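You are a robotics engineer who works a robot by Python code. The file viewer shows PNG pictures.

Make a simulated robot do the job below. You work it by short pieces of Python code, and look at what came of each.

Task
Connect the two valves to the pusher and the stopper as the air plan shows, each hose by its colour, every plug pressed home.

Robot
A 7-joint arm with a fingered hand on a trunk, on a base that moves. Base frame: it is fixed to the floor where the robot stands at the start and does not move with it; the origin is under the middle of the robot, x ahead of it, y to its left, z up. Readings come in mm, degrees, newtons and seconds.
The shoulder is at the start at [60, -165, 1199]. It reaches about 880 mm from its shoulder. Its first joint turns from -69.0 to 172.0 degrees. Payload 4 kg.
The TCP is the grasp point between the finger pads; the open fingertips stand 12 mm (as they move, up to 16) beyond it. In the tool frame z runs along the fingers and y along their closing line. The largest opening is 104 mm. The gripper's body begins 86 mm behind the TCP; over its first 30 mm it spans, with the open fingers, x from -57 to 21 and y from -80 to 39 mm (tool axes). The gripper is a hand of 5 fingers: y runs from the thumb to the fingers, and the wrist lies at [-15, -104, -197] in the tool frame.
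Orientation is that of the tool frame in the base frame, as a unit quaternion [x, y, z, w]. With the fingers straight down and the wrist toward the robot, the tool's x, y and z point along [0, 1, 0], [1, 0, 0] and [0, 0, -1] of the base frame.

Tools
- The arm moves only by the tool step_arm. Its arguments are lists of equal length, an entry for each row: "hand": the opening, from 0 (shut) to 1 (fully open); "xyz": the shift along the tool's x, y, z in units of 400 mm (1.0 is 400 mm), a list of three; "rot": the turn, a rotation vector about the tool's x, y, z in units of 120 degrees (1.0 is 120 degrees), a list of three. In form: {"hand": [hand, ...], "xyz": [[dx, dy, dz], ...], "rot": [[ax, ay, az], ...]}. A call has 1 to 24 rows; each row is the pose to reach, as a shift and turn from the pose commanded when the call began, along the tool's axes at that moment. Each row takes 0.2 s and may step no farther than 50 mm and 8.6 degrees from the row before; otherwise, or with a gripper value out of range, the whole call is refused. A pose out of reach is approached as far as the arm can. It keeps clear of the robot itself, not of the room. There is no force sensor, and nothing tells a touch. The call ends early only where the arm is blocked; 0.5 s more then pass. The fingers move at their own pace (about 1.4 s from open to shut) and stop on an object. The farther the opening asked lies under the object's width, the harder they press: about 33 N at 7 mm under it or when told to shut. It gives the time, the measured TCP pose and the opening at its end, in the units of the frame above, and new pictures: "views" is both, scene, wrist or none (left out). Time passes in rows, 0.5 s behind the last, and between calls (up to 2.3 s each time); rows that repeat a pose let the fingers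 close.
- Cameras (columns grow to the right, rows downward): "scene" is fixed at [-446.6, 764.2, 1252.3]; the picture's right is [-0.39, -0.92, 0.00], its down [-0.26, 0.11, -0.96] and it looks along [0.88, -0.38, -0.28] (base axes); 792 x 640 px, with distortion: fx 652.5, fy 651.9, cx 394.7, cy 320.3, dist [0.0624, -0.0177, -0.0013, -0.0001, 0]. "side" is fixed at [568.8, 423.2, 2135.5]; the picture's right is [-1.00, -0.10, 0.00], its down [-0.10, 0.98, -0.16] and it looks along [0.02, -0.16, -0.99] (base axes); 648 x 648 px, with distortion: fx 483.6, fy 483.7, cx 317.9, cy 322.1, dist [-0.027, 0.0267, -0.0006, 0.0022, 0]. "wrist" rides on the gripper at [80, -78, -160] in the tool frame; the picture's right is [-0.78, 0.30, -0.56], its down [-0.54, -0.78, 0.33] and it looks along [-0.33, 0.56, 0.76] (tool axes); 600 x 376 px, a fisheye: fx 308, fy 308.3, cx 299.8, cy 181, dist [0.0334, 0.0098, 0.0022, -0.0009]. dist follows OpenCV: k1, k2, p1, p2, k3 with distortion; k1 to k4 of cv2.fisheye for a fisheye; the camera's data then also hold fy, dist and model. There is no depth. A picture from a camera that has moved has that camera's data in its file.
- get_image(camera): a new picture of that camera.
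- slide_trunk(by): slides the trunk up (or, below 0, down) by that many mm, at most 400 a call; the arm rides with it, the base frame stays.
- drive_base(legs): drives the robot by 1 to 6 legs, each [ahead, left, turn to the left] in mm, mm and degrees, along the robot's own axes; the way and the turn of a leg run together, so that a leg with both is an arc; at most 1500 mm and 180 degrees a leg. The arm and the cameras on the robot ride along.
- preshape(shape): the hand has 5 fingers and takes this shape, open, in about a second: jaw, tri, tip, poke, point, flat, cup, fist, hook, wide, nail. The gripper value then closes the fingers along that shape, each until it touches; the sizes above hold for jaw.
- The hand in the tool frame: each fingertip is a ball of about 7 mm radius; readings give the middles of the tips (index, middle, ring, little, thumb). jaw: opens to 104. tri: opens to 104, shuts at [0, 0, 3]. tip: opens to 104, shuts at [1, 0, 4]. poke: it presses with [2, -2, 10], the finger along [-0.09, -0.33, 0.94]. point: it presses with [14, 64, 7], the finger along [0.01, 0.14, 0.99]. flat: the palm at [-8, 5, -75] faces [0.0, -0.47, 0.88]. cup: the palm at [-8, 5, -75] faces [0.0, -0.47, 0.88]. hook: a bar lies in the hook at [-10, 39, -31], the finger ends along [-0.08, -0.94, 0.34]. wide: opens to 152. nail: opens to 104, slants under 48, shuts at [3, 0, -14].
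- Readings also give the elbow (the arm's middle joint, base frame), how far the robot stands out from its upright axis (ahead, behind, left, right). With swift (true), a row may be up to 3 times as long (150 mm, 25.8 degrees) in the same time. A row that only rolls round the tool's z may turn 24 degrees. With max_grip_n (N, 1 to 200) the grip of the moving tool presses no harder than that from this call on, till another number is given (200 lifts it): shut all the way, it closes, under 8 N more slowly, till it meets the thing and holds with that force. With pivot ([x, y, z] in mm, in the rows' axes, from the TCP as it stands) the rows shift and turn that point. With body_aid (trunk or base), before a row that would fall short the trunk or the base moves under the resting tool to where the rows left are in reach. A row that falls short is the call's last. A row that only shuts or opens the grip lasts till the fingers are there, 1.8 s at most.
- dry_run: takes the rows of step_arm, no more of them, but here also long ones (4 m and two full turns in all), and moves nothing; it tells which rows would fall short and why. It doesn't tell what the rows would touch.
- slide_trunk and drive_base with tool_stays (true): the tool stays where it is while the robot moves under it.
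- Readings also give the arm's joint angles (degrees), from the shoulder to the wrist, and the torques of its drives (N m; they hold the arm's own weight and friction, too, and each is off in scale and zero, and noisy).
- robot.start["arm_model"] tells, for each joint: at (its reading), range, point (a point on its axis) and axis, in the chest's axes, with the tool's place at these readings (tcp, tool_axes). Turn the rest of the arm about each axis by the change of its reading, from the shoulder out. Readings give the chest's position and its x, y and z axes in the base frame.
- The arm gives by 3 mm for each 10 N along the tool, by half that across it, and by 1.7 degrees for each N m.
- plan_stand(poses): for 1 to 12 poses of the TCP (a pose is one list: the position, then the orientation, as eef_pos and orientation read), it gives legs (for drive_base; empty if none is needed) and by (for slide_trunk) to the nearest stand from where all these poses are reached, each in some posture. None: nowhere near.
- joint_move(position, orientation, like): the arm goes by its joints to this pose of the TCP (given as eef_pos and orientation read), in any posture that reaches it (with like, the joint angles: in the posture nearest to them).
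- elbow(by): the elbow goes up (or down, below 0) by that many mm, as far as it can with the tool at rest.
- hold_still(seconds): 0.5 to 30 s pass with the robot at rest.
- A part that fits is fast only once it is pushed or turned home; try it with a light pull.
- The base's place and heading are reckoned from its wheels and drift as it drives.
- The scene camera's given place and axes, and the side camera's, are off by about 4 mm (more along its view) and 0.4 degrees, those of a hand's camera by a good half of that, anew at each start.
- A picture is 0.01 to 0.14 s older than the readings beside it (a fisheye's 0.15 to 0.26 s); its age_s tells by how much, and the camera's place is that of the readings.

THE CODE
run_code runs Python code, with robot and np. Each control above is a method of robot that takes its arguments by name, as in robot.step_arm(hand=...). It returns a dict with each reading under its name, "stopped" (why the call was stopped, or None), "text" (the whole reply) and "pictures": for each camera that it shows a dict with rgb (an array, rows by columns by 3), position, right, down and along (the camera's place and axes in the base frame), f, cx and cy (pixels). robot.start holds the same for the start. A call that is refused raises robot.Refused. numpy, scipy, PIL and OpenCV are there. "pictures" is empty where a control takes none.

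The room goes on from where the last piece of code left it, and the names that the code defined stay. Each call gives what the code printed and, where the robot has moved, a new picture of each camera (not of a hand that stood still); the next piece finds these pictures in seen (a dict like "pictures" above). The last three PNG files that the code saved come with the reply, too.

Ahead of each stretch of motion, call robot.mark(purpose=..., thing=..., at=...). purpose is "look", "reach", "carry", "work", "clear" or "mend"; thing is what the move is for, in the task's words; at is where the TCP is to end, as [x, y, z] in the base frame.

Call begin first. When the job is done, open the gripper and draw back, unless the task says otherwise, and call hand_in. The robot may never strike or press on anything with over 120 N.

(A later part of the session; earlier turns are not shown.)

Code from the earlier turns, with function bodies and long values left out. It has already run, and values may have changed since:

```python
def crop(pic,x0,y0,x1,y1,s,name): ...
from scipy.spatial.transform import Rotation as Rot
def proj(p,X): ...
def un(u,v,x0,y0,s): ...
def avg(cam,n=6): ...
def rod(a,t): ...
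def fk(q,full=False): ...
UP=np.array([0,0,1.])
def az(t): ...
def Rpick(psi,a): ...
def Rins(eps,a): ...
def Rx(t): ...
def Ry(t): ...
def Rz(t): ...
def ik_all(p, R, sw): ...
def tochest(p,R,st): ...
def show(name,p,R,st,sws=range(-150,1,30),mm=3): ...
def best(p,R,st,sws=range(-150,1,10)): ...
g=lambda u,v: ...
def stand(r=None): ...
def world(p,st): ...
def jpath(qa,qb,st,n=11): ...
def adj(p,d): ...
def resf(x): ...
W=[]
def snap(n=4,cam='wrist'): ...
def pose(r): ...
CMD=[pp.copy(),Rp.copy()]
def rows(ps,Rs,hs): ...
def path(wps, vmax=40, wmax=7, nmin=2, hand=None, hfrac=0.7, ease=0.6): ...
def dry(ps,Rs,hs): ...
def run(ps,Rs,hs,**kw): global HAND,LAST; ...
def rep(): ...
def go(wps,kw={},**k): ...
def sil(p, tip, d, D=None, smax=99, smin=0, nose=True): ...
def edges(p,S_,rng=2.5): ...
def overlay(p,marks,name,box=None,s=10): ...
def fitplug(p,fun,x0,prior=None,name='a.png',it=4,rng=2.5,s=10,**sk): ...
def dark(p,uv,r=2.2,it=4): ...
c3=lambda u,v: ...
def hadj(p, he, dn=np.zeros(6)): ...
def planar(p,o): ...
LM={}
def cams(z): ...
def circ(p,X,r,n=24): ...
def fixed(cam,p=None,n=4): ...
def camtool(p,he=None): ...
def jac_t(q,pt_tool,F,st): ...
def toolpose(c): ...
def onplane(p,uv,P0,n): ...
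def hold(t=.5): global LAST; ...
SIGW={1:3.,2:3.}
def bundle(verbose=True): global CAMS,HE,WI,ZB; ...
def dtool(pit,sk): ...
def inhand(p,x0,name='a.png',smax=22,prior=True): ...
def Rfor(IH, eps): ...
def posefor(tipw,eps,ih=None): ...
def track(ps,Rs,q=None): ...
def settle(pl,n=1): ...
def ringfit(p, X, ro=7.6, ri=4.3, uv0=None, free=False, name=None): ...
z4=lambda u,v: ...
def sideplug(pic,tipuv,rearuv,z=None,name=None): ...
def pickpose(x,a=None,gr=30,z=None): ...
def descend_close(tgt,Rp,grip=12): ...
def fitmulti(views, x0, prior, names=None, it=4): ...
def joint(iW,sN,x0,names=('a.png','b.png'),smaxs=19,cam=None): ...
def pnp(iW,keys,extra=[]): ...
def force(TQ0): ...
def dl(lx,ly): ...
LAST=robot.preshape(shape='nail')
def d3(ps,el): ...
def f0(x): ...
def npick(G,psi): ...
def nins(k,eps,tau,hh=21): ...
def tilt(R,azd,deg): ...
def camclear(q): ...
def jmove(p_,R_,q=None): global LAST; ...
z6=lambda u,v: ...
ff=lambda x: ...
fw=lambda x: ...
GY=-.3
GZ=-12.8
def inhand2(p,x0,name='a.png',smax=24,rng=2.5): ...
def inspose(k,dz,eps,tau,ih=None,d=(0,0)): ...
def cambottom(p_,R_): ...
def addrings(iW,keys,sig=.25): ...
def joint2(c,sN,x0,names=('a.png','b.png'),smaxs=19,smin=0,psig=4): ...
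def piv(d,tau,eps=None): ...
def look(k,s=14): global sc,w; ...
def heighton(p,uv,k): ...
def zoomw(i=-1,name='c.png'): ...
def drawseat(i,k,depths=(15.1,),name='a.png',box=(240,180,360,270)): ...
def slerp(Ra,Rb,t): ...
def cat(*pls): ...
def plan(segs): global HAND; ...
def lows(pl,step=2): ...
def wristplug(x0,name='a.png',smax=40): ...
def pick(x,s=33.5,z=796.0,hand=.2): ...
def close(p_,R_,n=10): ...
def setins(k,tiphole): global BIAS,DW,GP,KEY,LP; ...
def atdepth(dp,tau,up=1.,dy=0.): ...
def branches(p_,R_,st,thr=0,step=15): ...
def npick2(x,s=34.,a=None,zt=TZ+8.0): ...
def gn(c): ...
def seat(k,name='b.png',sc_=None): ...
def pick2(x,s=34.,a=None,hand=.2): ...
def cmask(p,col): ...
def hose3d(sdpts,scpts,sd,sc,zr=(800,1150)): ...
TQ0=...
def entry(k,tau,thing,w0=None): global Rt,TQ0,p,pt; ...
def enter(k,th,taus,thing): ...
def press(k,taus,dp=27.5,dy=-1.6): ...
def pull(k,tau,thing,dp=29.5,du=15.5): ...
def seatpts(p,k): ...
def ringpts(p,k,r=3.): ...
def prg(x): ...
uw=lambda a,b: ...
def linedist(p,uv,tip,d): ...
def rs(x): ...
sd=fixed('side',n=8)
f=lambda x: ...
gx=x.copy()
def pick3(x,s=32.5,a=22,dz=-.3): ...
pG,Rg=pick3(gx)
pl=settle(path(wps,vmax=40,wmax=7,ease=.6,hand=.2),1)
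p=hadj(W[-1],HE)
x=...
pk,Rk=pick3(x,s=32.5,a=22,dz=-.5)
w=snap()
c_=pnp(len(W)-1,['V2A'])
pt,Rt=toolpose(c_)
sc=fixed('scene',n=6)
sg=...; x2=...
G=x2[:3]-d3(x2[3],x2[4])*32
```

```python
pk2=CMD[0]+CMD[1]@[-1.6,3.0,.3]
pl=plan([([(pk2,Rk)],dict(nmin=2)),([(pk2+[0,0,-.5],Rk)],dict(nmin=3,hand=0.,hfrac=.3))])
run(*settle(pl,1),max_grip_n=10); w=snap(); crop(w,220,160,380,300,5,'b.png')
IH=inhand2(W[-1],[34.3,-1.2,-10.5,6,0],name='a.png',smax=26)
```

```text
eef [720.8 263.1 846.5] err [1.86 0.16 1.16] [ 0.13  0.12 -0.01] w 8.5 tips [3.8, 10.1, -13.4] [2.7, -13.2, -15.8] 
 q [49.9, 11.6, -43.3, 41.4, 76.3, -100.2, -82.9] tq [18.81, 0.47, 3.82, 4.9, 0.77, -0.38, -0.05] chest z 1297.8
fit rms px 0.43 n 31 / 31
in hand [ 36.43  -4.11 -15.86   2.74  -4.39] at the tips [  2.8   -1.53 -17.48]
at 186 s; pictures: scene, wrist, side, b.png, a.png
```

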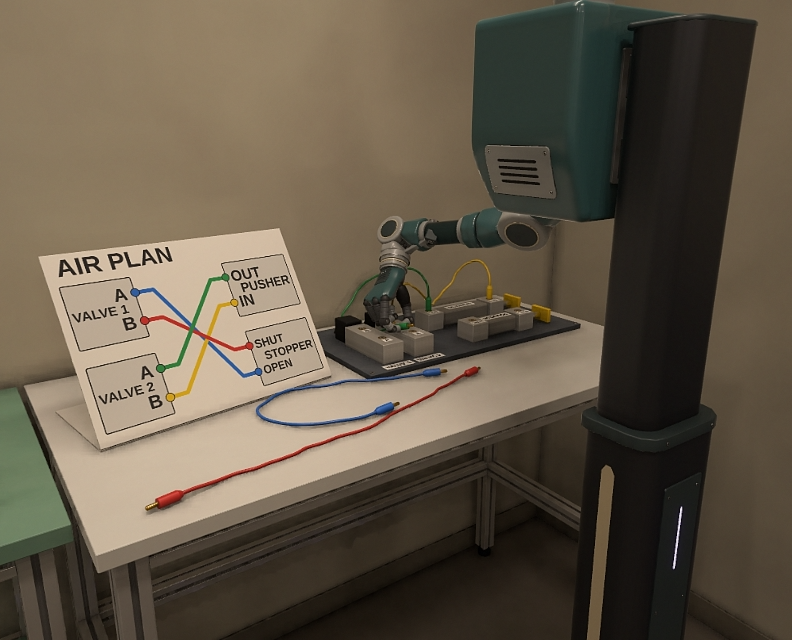

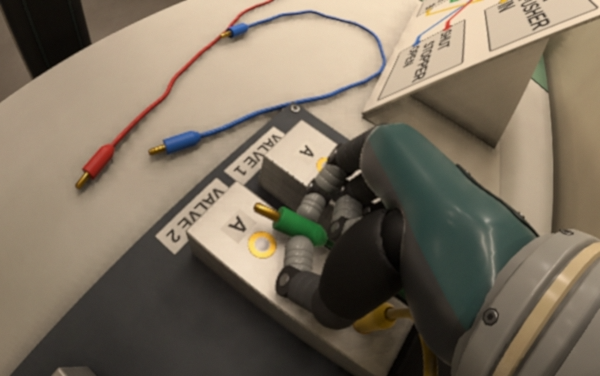

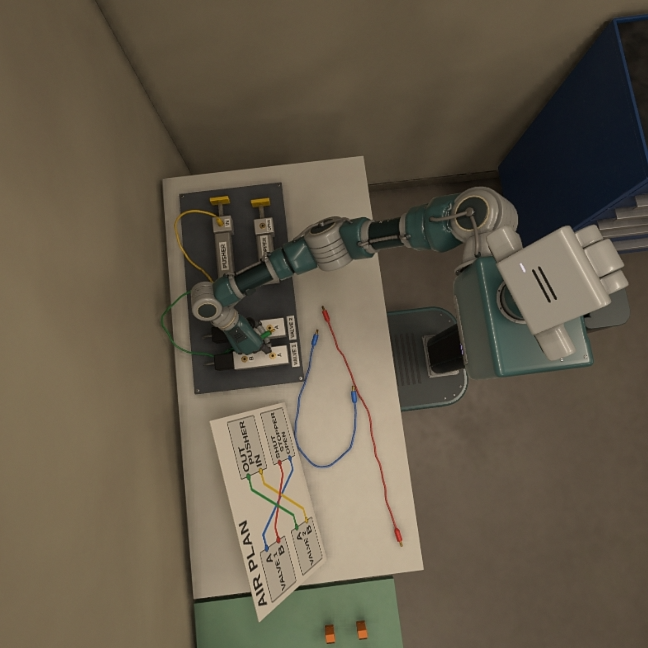

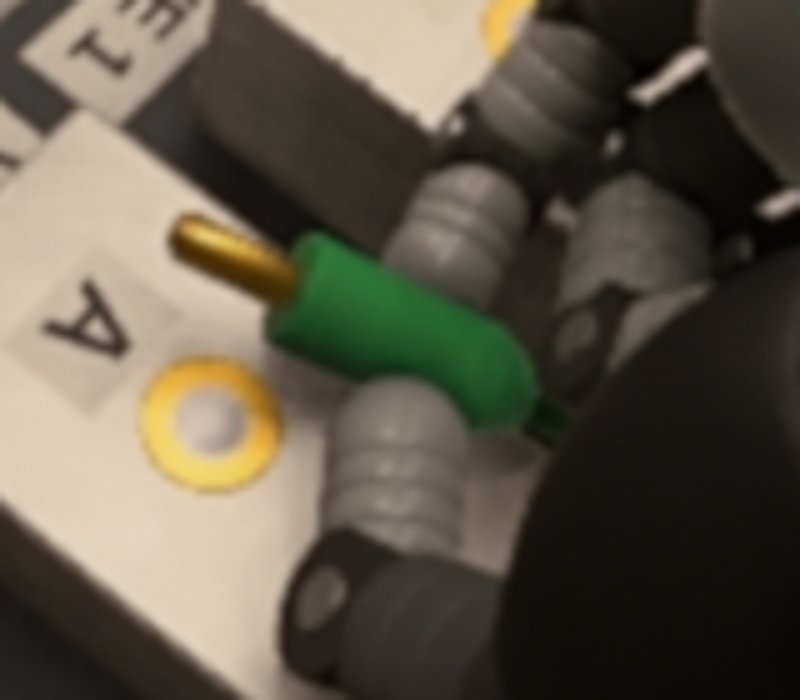

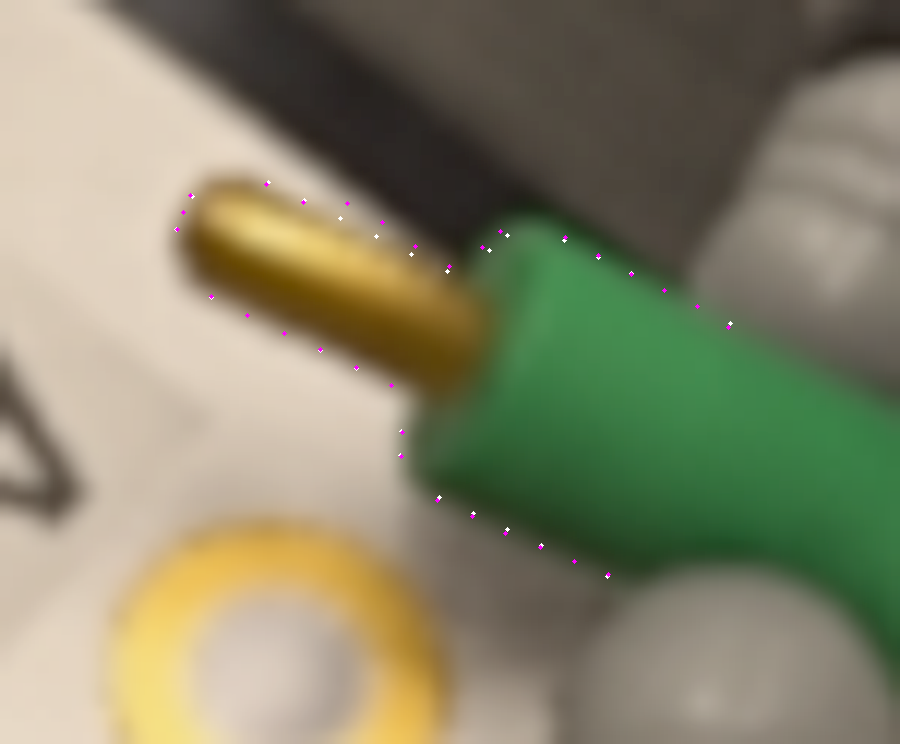

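```python
IH=np.array([35.3,-2.6,-12.5,5,-2.]); EPS=8; e=az(EPS)
ph,Rh=inspose('V2A',36,EPS,23)
R0=CMD[1].copy(); p0=CMD[0].copy()
wps=[(p0+[-4,-2,24],R0),(np.array([712,252,912.]),slerp(R0,Rh,.3)),(np.array([728,247,935.]),slerp(R0,Rh,.7)),(ph,Rh)]
pl=settle(plan([(wps[:1],dict(vmax=9,ease=.2)),(wps[1:],dict(vmax=20,wmax=6,ease=.5))]),2); t=dry(*pl); print(len(pl[0]),t)
print([round((a+b@IH[:3])[2]) for a,b in zip(pl[0],pl[1])])
if t.startswith('every'):
    robot.mark(purpose='carry',thing='green plug to valve 2 A',at=ph.round().tolist())
    run(*pl); w=snap(); crop(w,150,100,400,300,5,'c.png')
```

```text
21 every row is in reach
fingertips at the last pose, as now bent (base frame): [[721.0, 254.0, 918.0], [689.0, 236.0, 947.0], [689.0, 233.0, 964.0], [689.0, 233.0, 976.0], [722.0, 231.0, 920.0]]
[878, 887, 894, 899, 905, 911, 917, 921, 923, 925, 926, 926, 924, 920, 914, 908, 901, 894, 889, 889, 889]
eef [735.8 247.6 915.9] err [ 0.03  1.17 -0.36] [0.04 0.23 0.01] w 8.4 tips [3.8, 10.1, -13.4] [2.7, -13.2, -15.8] 
 q [-1.2, 33.1, -26.5, 110.9, 34.8, -21.5, -82.0] tq [6.77, 4.84, 4.58, 7.16, 0.04, 0.99, 0.08] chest z 1298.9
at 191 s; pictures: scene, wrist, side, c.png
```

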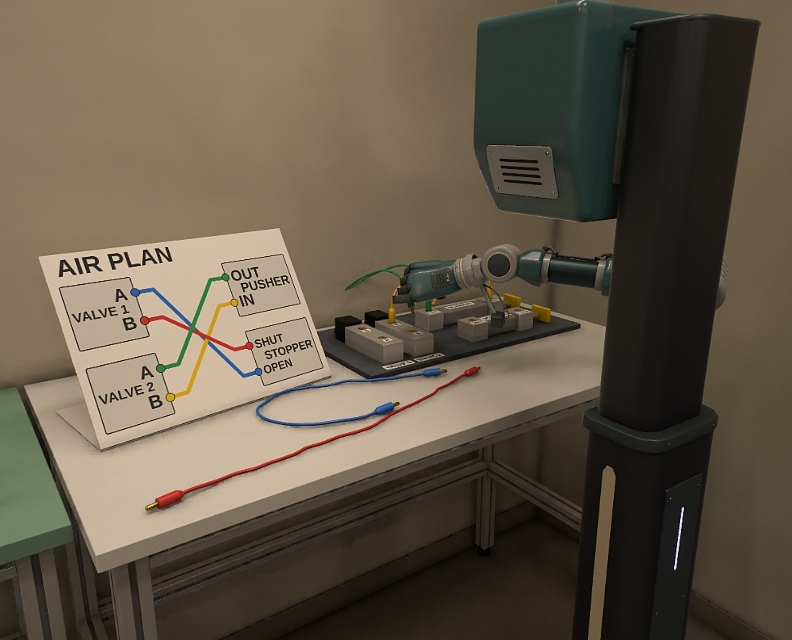

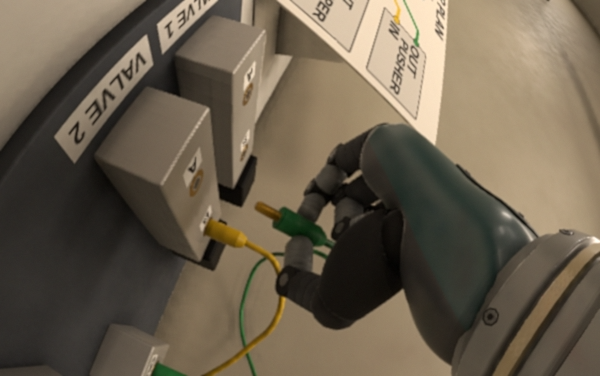

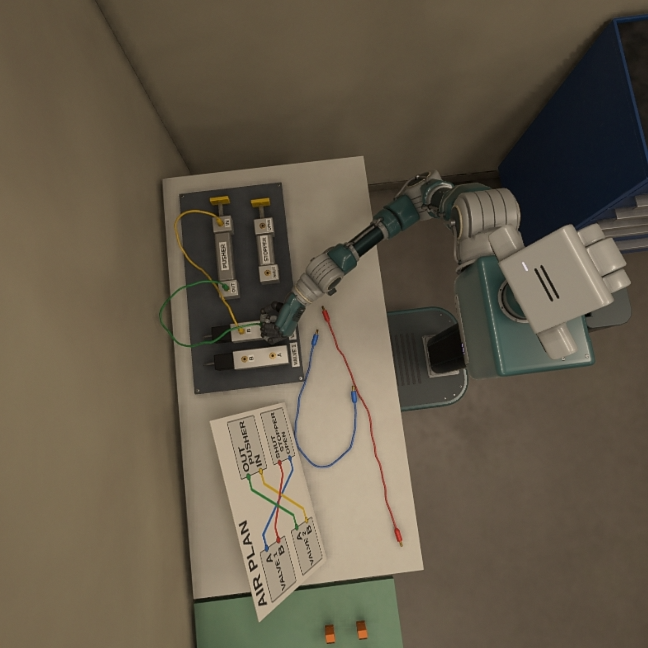

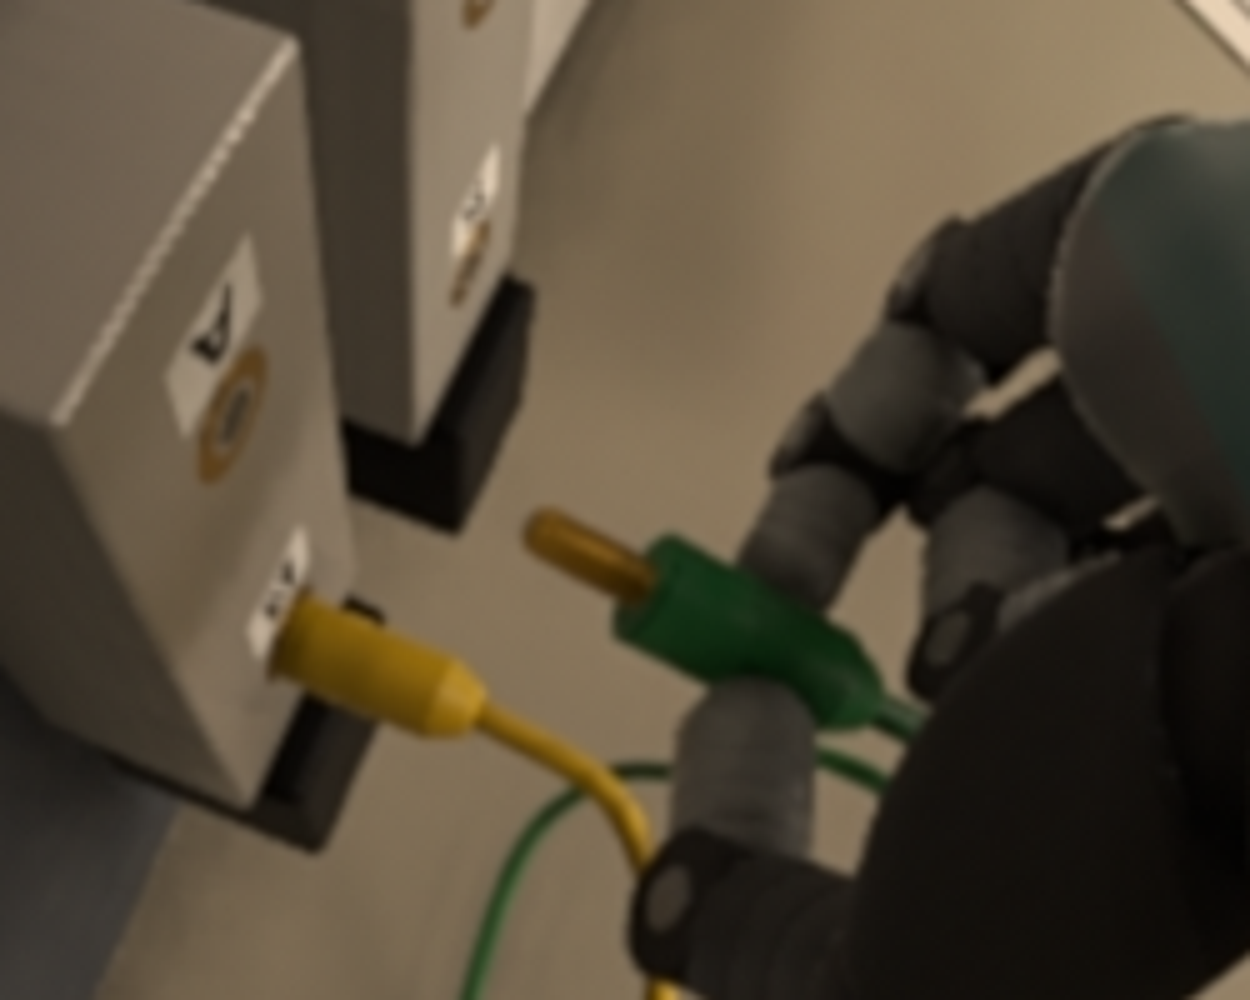

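```python
iW=len(W)-1; SIGW[iW]=1.5
addrings(iW,['V2A','V1A']); o=bundle(False); print({k:LM[k].round(1) for k in ['V2A','V1A']},HE)
sN=fixed('scene',n=8); print(GY,GZ); GZ0=GZ; GZ=-15.
IH=inhand2(W[-1],[34.5,-1.5,-15,-1,-1],name=None,smax=26)
IH,tip,dw,pt,Rt=joint2(CAMS[iW],sN,IH,smaxs=19)
print('tool-cmd',pt-CMD[0],np.degrees(Rot.from_matrix(Rt@CMD[1].T).as_rotvec()))
```

```text
V2A ring-pred [-1.29 -0.17]
V1A ring-pred [-1.22 -0.31]
{'V2A': array([711.1, 240.3, 852.6]), 'V1A': array([695.4, 313.9, 852.5])} [-0.54  0.44 -0.08 -0.07  0.2   0.29]
-0.3 -12.8
fit rms px 0.11 n 31 / 31
in hand [ 35.62  -2.31 -14.3    1.84  -2.32] at the tips [  2.8   -0.98 -15.35]
in hand [ 35.53  -2.19 -14.04   1.92  -2.35   0.    -0.32] +- [0.15 0.26 0.5  0.97 0.56 0.37 0.34] at tips [  2.8   -0.84 -15.13] 
 tip [709.41 240.5  889.06] lean deg [-20.28  -5.17]
tool-cmd [-0.01 -0.02 -0.08] [0.05 0.23 0.06]
at 191 s; pictures: a.png, b.png
```

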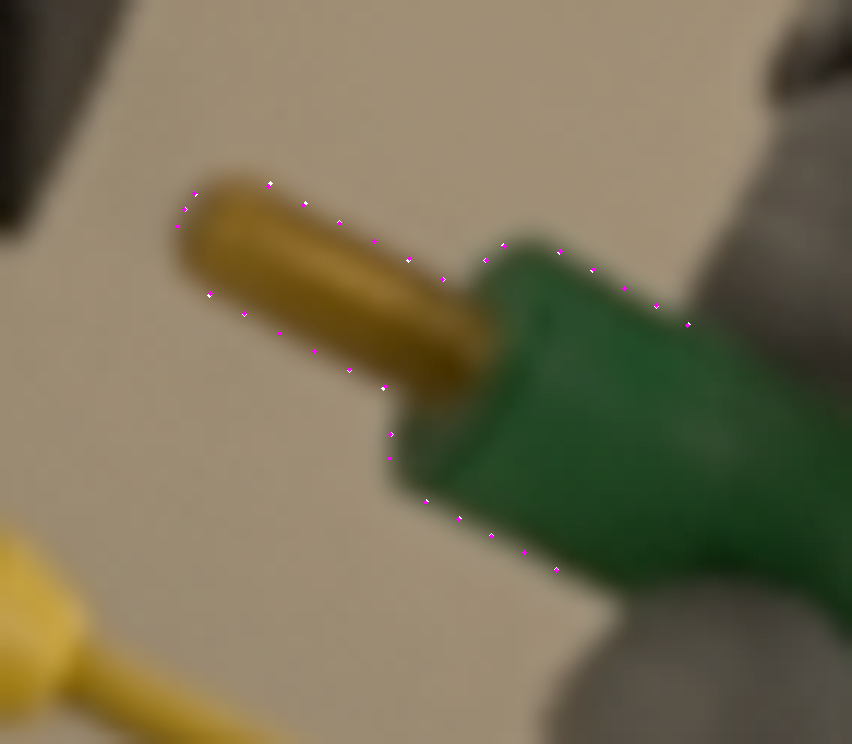

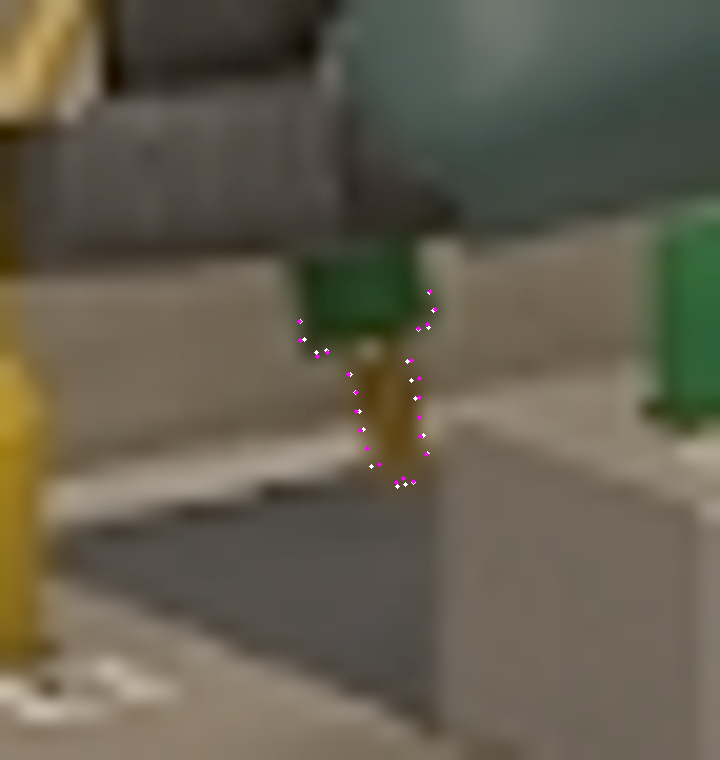

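```python
GZ=GZ0; off=np.zeros(3)
entry('V2A',9.5,'green plug to valve 2 A')
p=hadj(W[-1],HE); overlay(p,[(seatpts(p,'V2B'),(255,255,255)),(ringpts(p,'V2A'),(0,255,255)),(proj(p,np.array([s_[0] for s_ in sil(p,pt+Rt@IH[:3],Rt@dtool(*IH[3:]),smax=26)])),(255,0,255))],'c.png',box=(225,180,345,275),s=9)
```

```text
8 every row is in reach
fingertips at the  812.7945344358485 [562. 136. 833.]
eef [730.3 243.8 886.8] err [-0.02 -1.42 -0.72] [0.17 0.19 0.13] w 8.4 tips [3.8, 10.1, -13.4] [2.7, -13.2, -15.8] 
 q [-3.8, 33.2, -32.0, 101.7, 30.0, 2.2, -88.5] tq [6.83, 3.94, 4.43, 6.95, 0.07, 1.04, 0.06] chest z 1298.9
tip-hole [-1.63 -1.88  2.67]
ring centre in the crop [431.9  437.98]
at 193 s; pictures: scene, wrist, side, a.png, c.png
```

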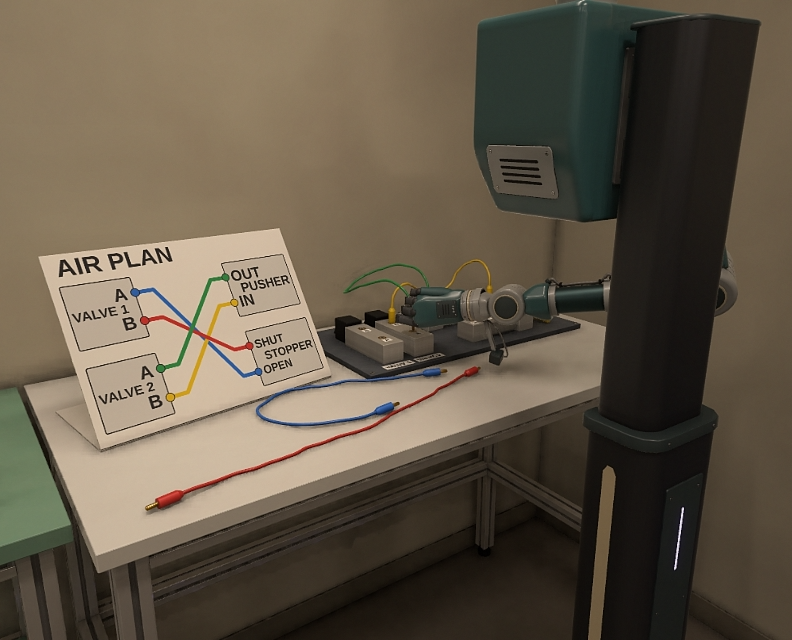

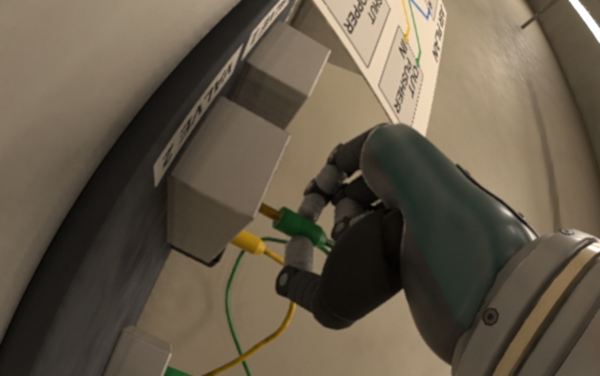

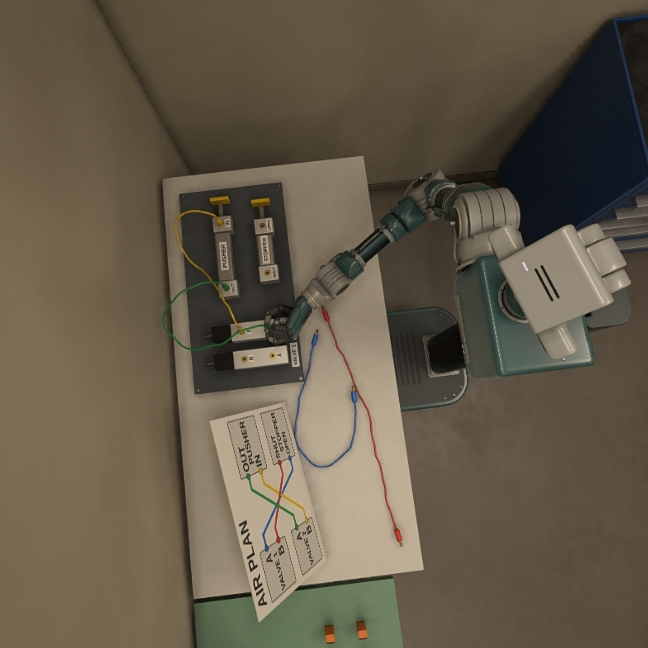

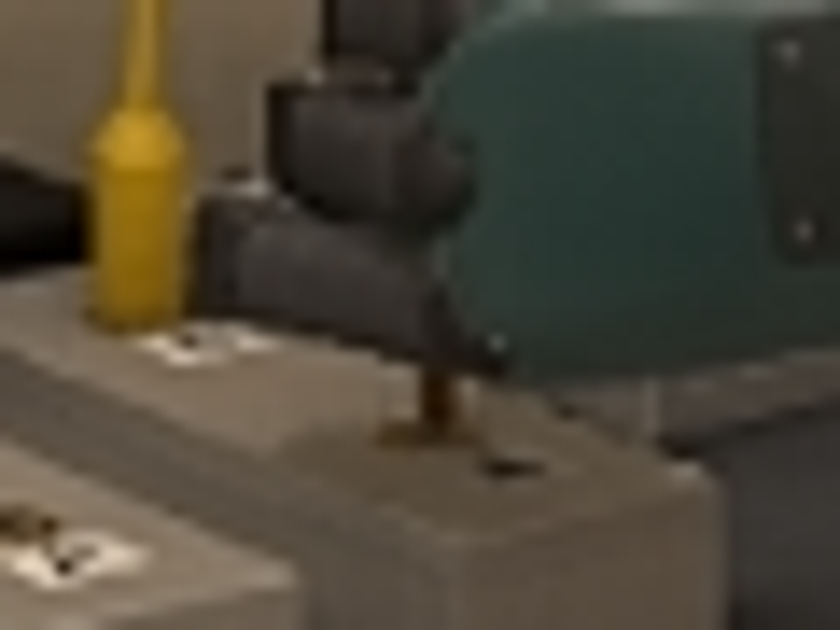

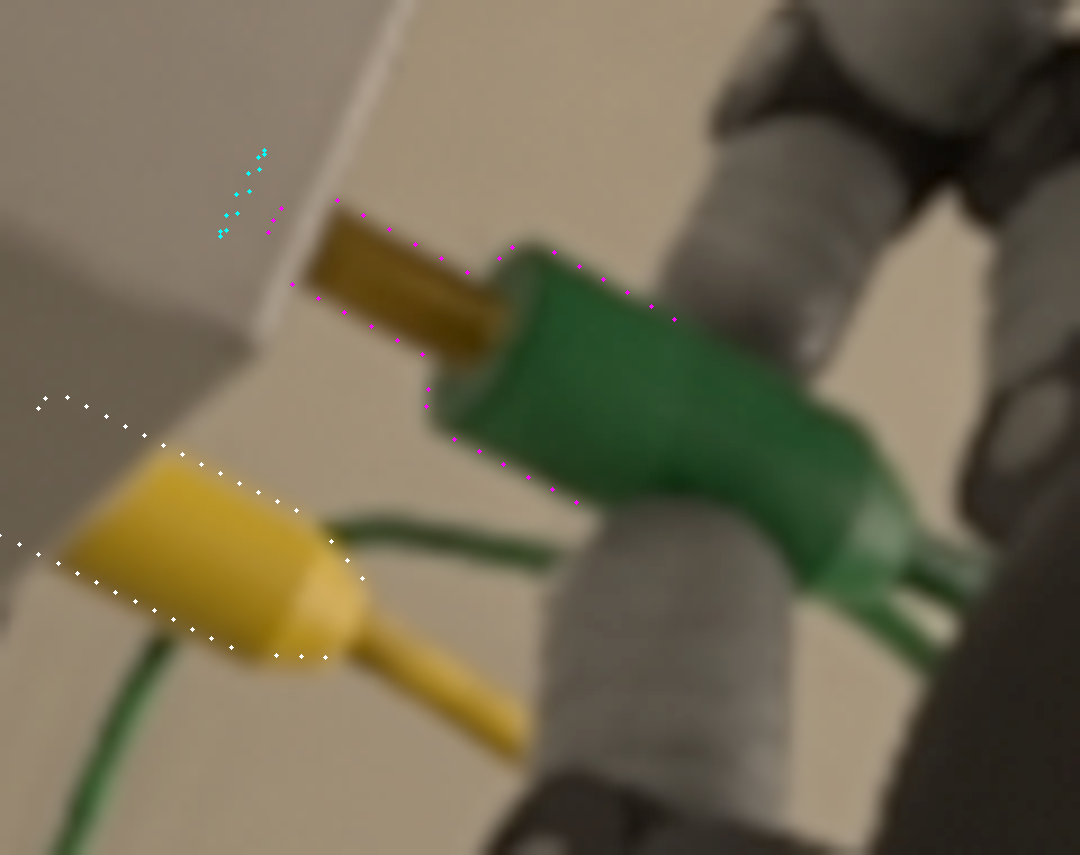

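```python
setins('V2A',[-1.1,-1.0,2.5])
w_=[atdepth(-.8,9.8,0),atdepth(4.0,11,0),atdepth(6.5,11.8,.6)]
print([round(cambottom(*a),1) for a in w_])
robot.mark(purpose='work',thing='green plug into valve 2 A',at=atdepth(15,15)[0].round().tolist())
run(*settle(path(w_,vmax=2.0,ease=.2),2))
print(force(TQ0),cambottom(*CMD)); look('V2A'); drawseat(-1,'V2A',(15.1,5),name='c.png')
```

```text
L 32.78023286607293 GP [  2.8   -0.84 -15.13] bias [ 1.1  1.  -0.3] lean [-7.15 -3.38]
[np.float64(812.0), np.float64(810.9), np.float64(811.2)]
eef [730.7 245.4 880.3] err [1.74 0.34 2.13] [ 0.17  0.01 -0.03] w 8.2 tips [3.5, 11.2, -13.2] [2.7, -13.2, -15.8] 
 q [-3.4, 33.1, -32.2, 101.4, 30.5, 0.4, -87.5] tq [4.34, 5.28, 3.49, 5.21, 0.14, 0.37, 0.12] chest z 1298.9
[3.33 3.24 2.09] 811.2038420868133
at 195 s; pictures: scene, wrist, side, a.png, c.png
```

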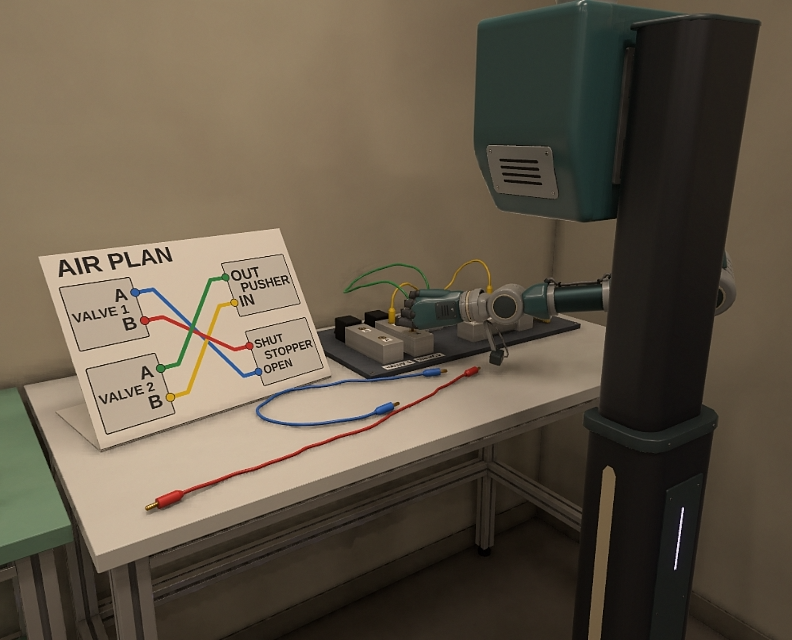

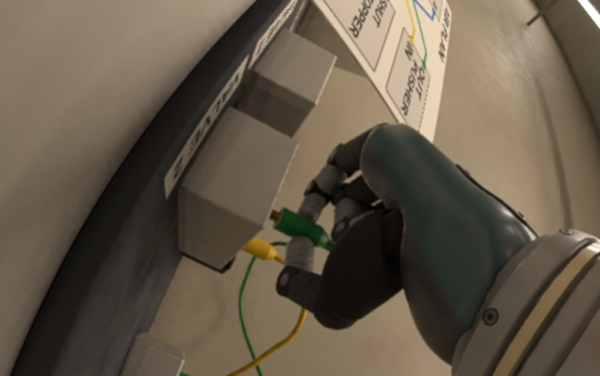

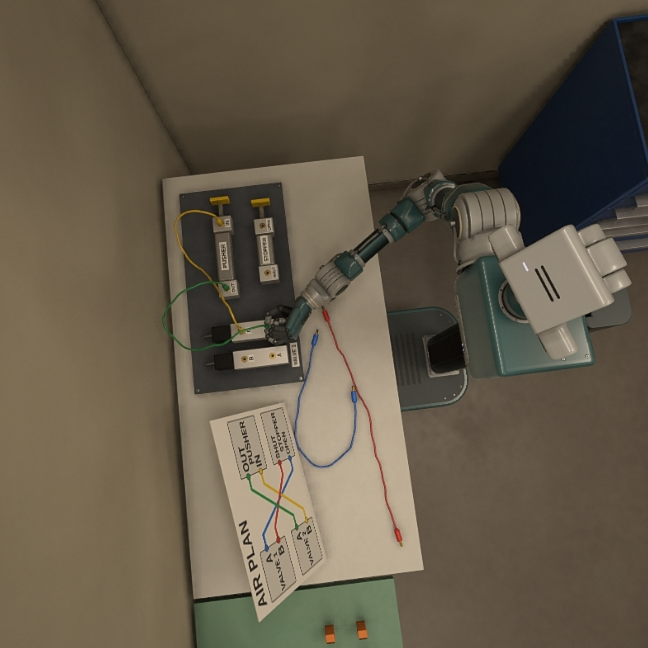

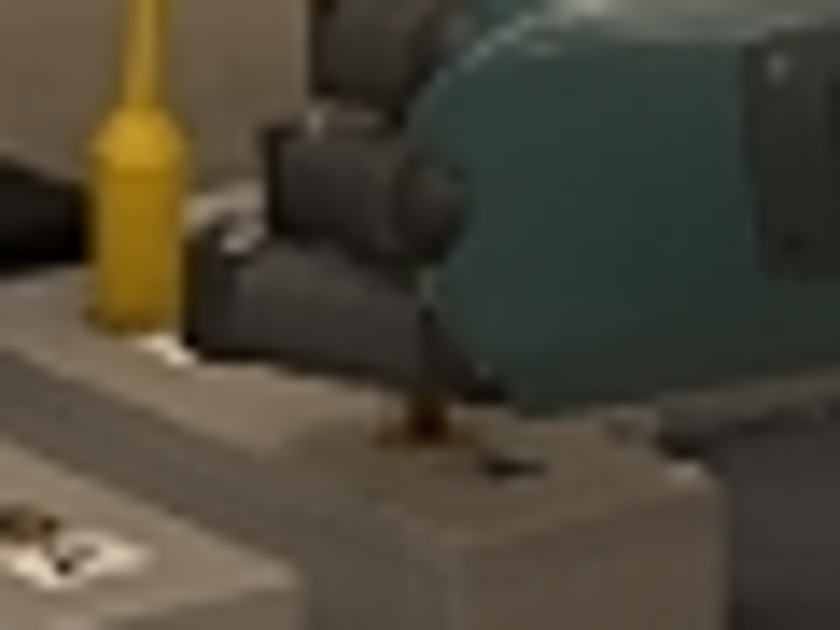

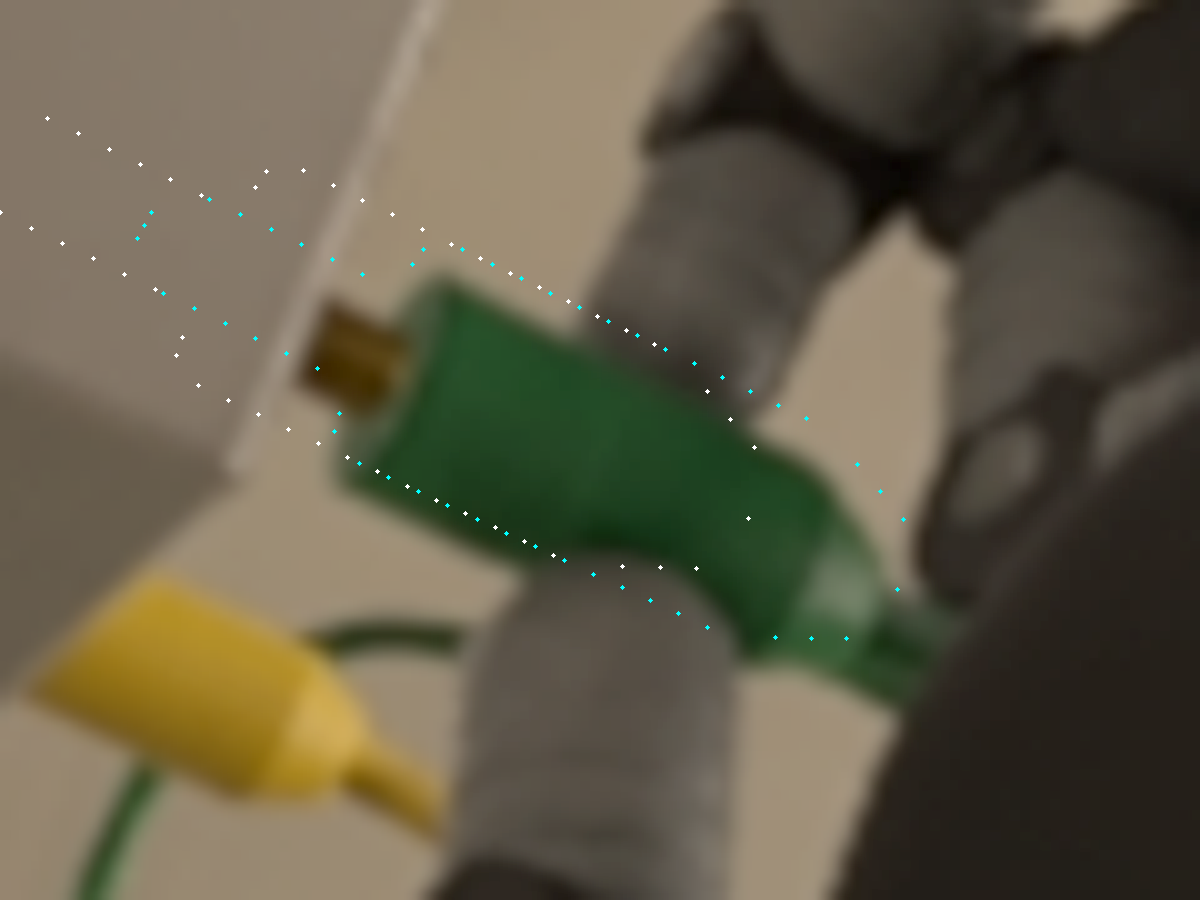

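```python
BIAS=BIAS+[-1.0,-.3,0]
w_=[atdepth(8,12.3,1,-.2),atdepth(12.5,13.8,1,-.6)]
print([round(cambottom(*a),1) for a in w_])
run(*settle(path(w_,vmax=2.0,ease=.2),1))
print(force(TQ0),cambottom(*CMD)); look('V2A')
def drawseat(i,k,depths=(15.1,),name='a.png',box=(240,180,360,270),ref=None):
    p=hadj(W[i],HE); mk=[]
    for dp,c in zip(depths,[(255,255,255),(0,255,255),(255,0,255)]):
        X=np.array([s_[0] for s_ in sil(p,LM[k]-UP*dp,-UP)]+[LM[k]+UP*(48.6-dp)]); mk.append((proj(p,X),c))
    if ref: mk.append((seatpts(p,ref),(255,0,255)))
    overlay(p,mk,name,box=box,s=10)
drawseat(-1,'V2A',(15.1,8),name='c.png',ref='V2B')
```

```text
[np.float64(811.3), np.float64(811.6)]
eef [727.3 244.2 876.1] err [0.92 0.81 4.42] [ 0.32 -0.18 -0.03] w 7.6 tips [2.9, 9.8, -14.8] [4.0, -13.7, -14.9] 
 q [-3.4, 33.3, -32.3, 101.4, 31.0, -0.8, -86.7] tq [3.06, 4.87, 2.86, 4.2, 0.22, -0.26, 0.23] chest z 1298.8
[2.87 2.26 4.98] 811.5562314653043
at 197 s; pictures: scene, wrist, side, a.png, c.png
```

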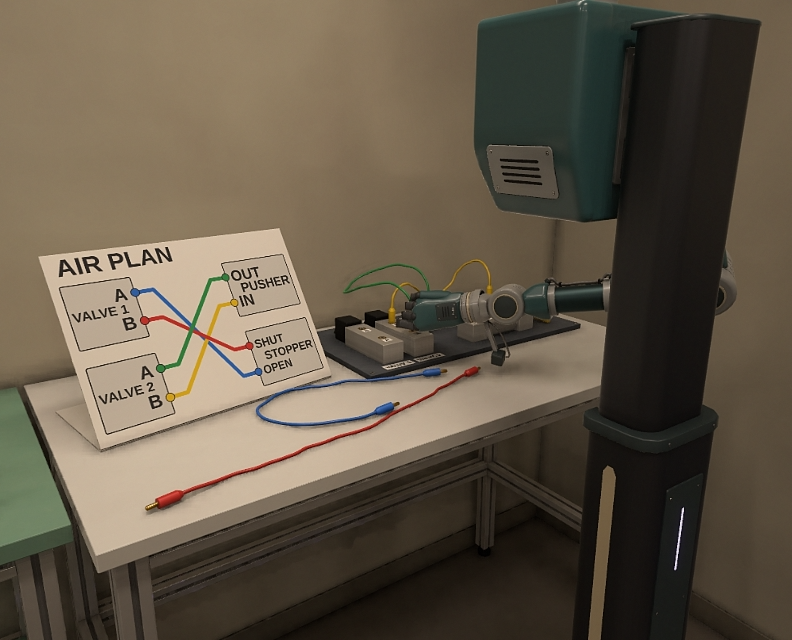

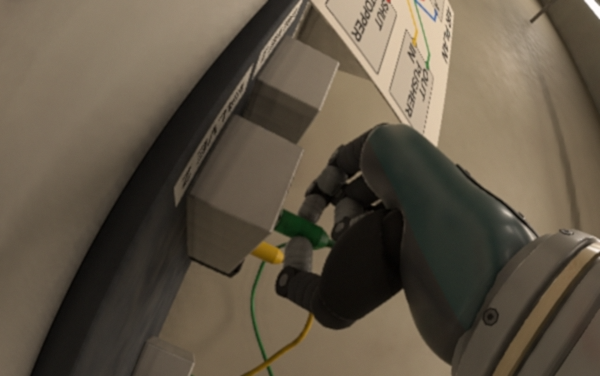

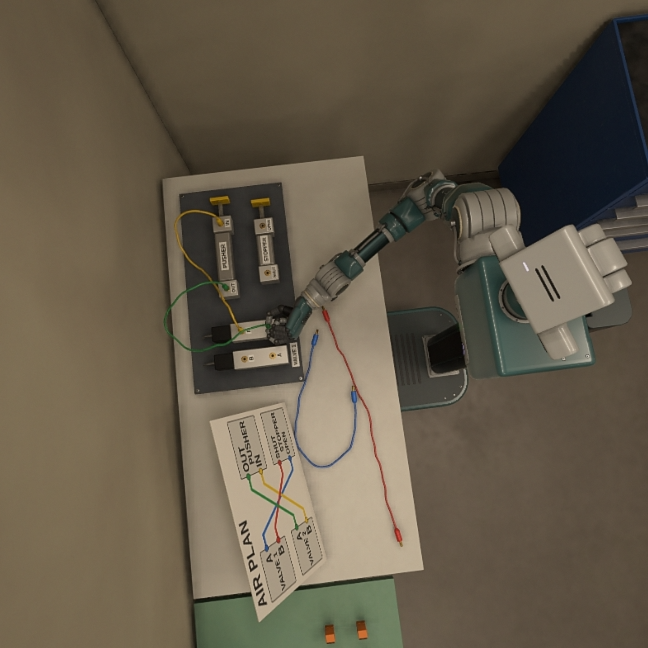

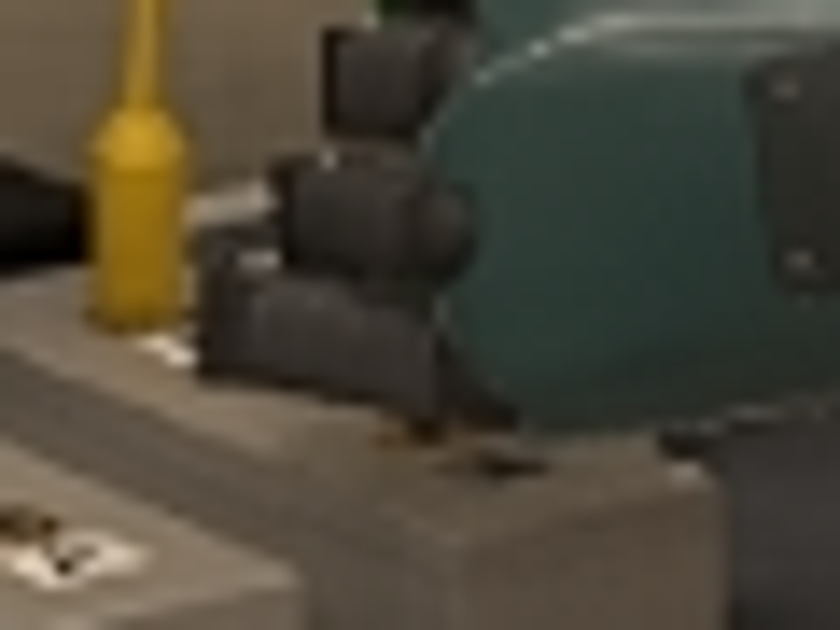

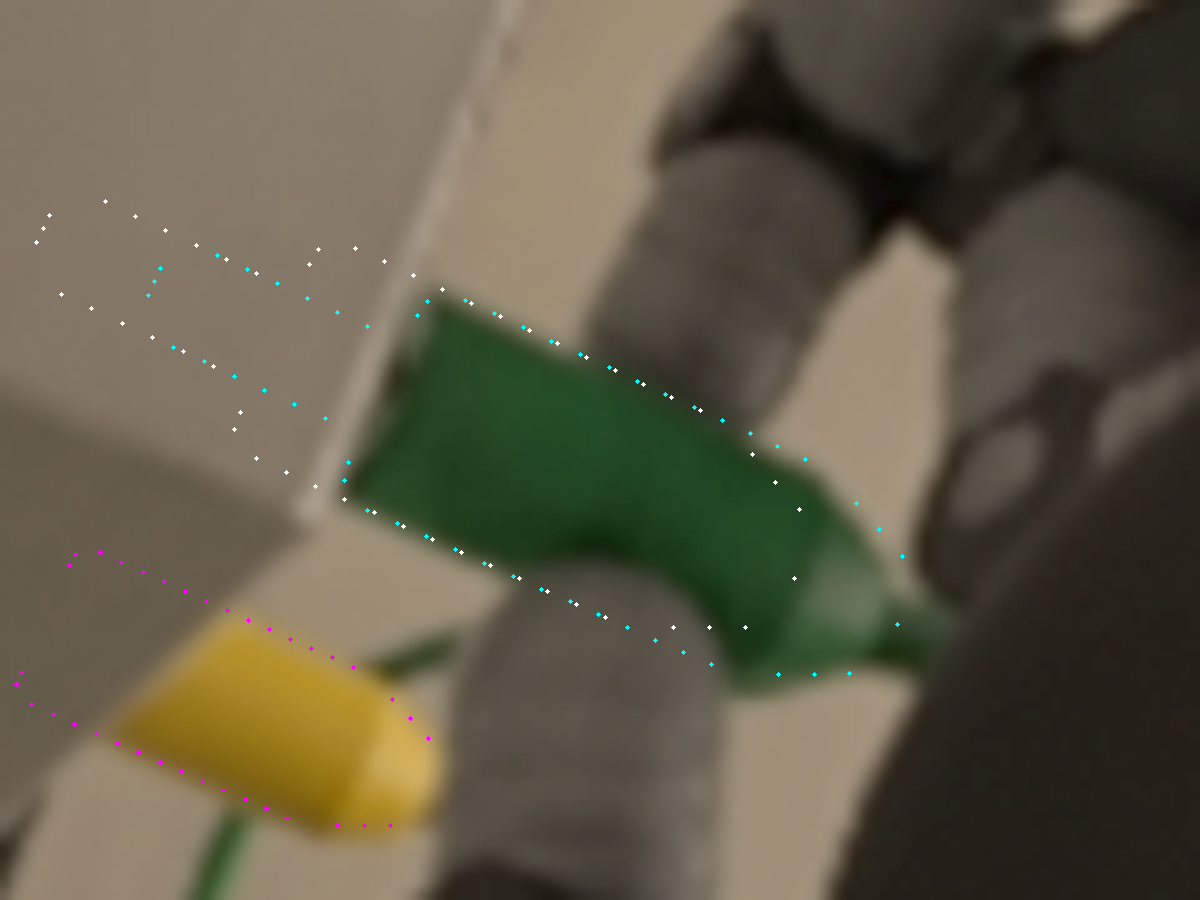

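```python
press('V2A',(14.5,17.3),dp=27.5,dy=-1.2); drawseat(-1,'V2A',(15.1,11),name='c.png',ref='V2B')
```

```text
[np.float64(811.3), np.float64(807.8)]
eef [726.1 243.  865.2] err [-0.31  0.41  9.45] [ 0.75 -0.46 -0.07] w 8.1 tips [4.2, 9.9, -13.9] [1.4, -12.5, -16.4] 
 q [-2.3, 33.5, -32.9, 100.7, 32.2, -3.2, -84.9] tq [-0.78, 6.62, 0.31, -1.11, 0.47, -2.29, 0.41] chest z 1298.6
[ 1.31  2.78 15.18] 814.2501696959298
at 199 s; pictures: scene, wrist, side, a.png, c.png
```

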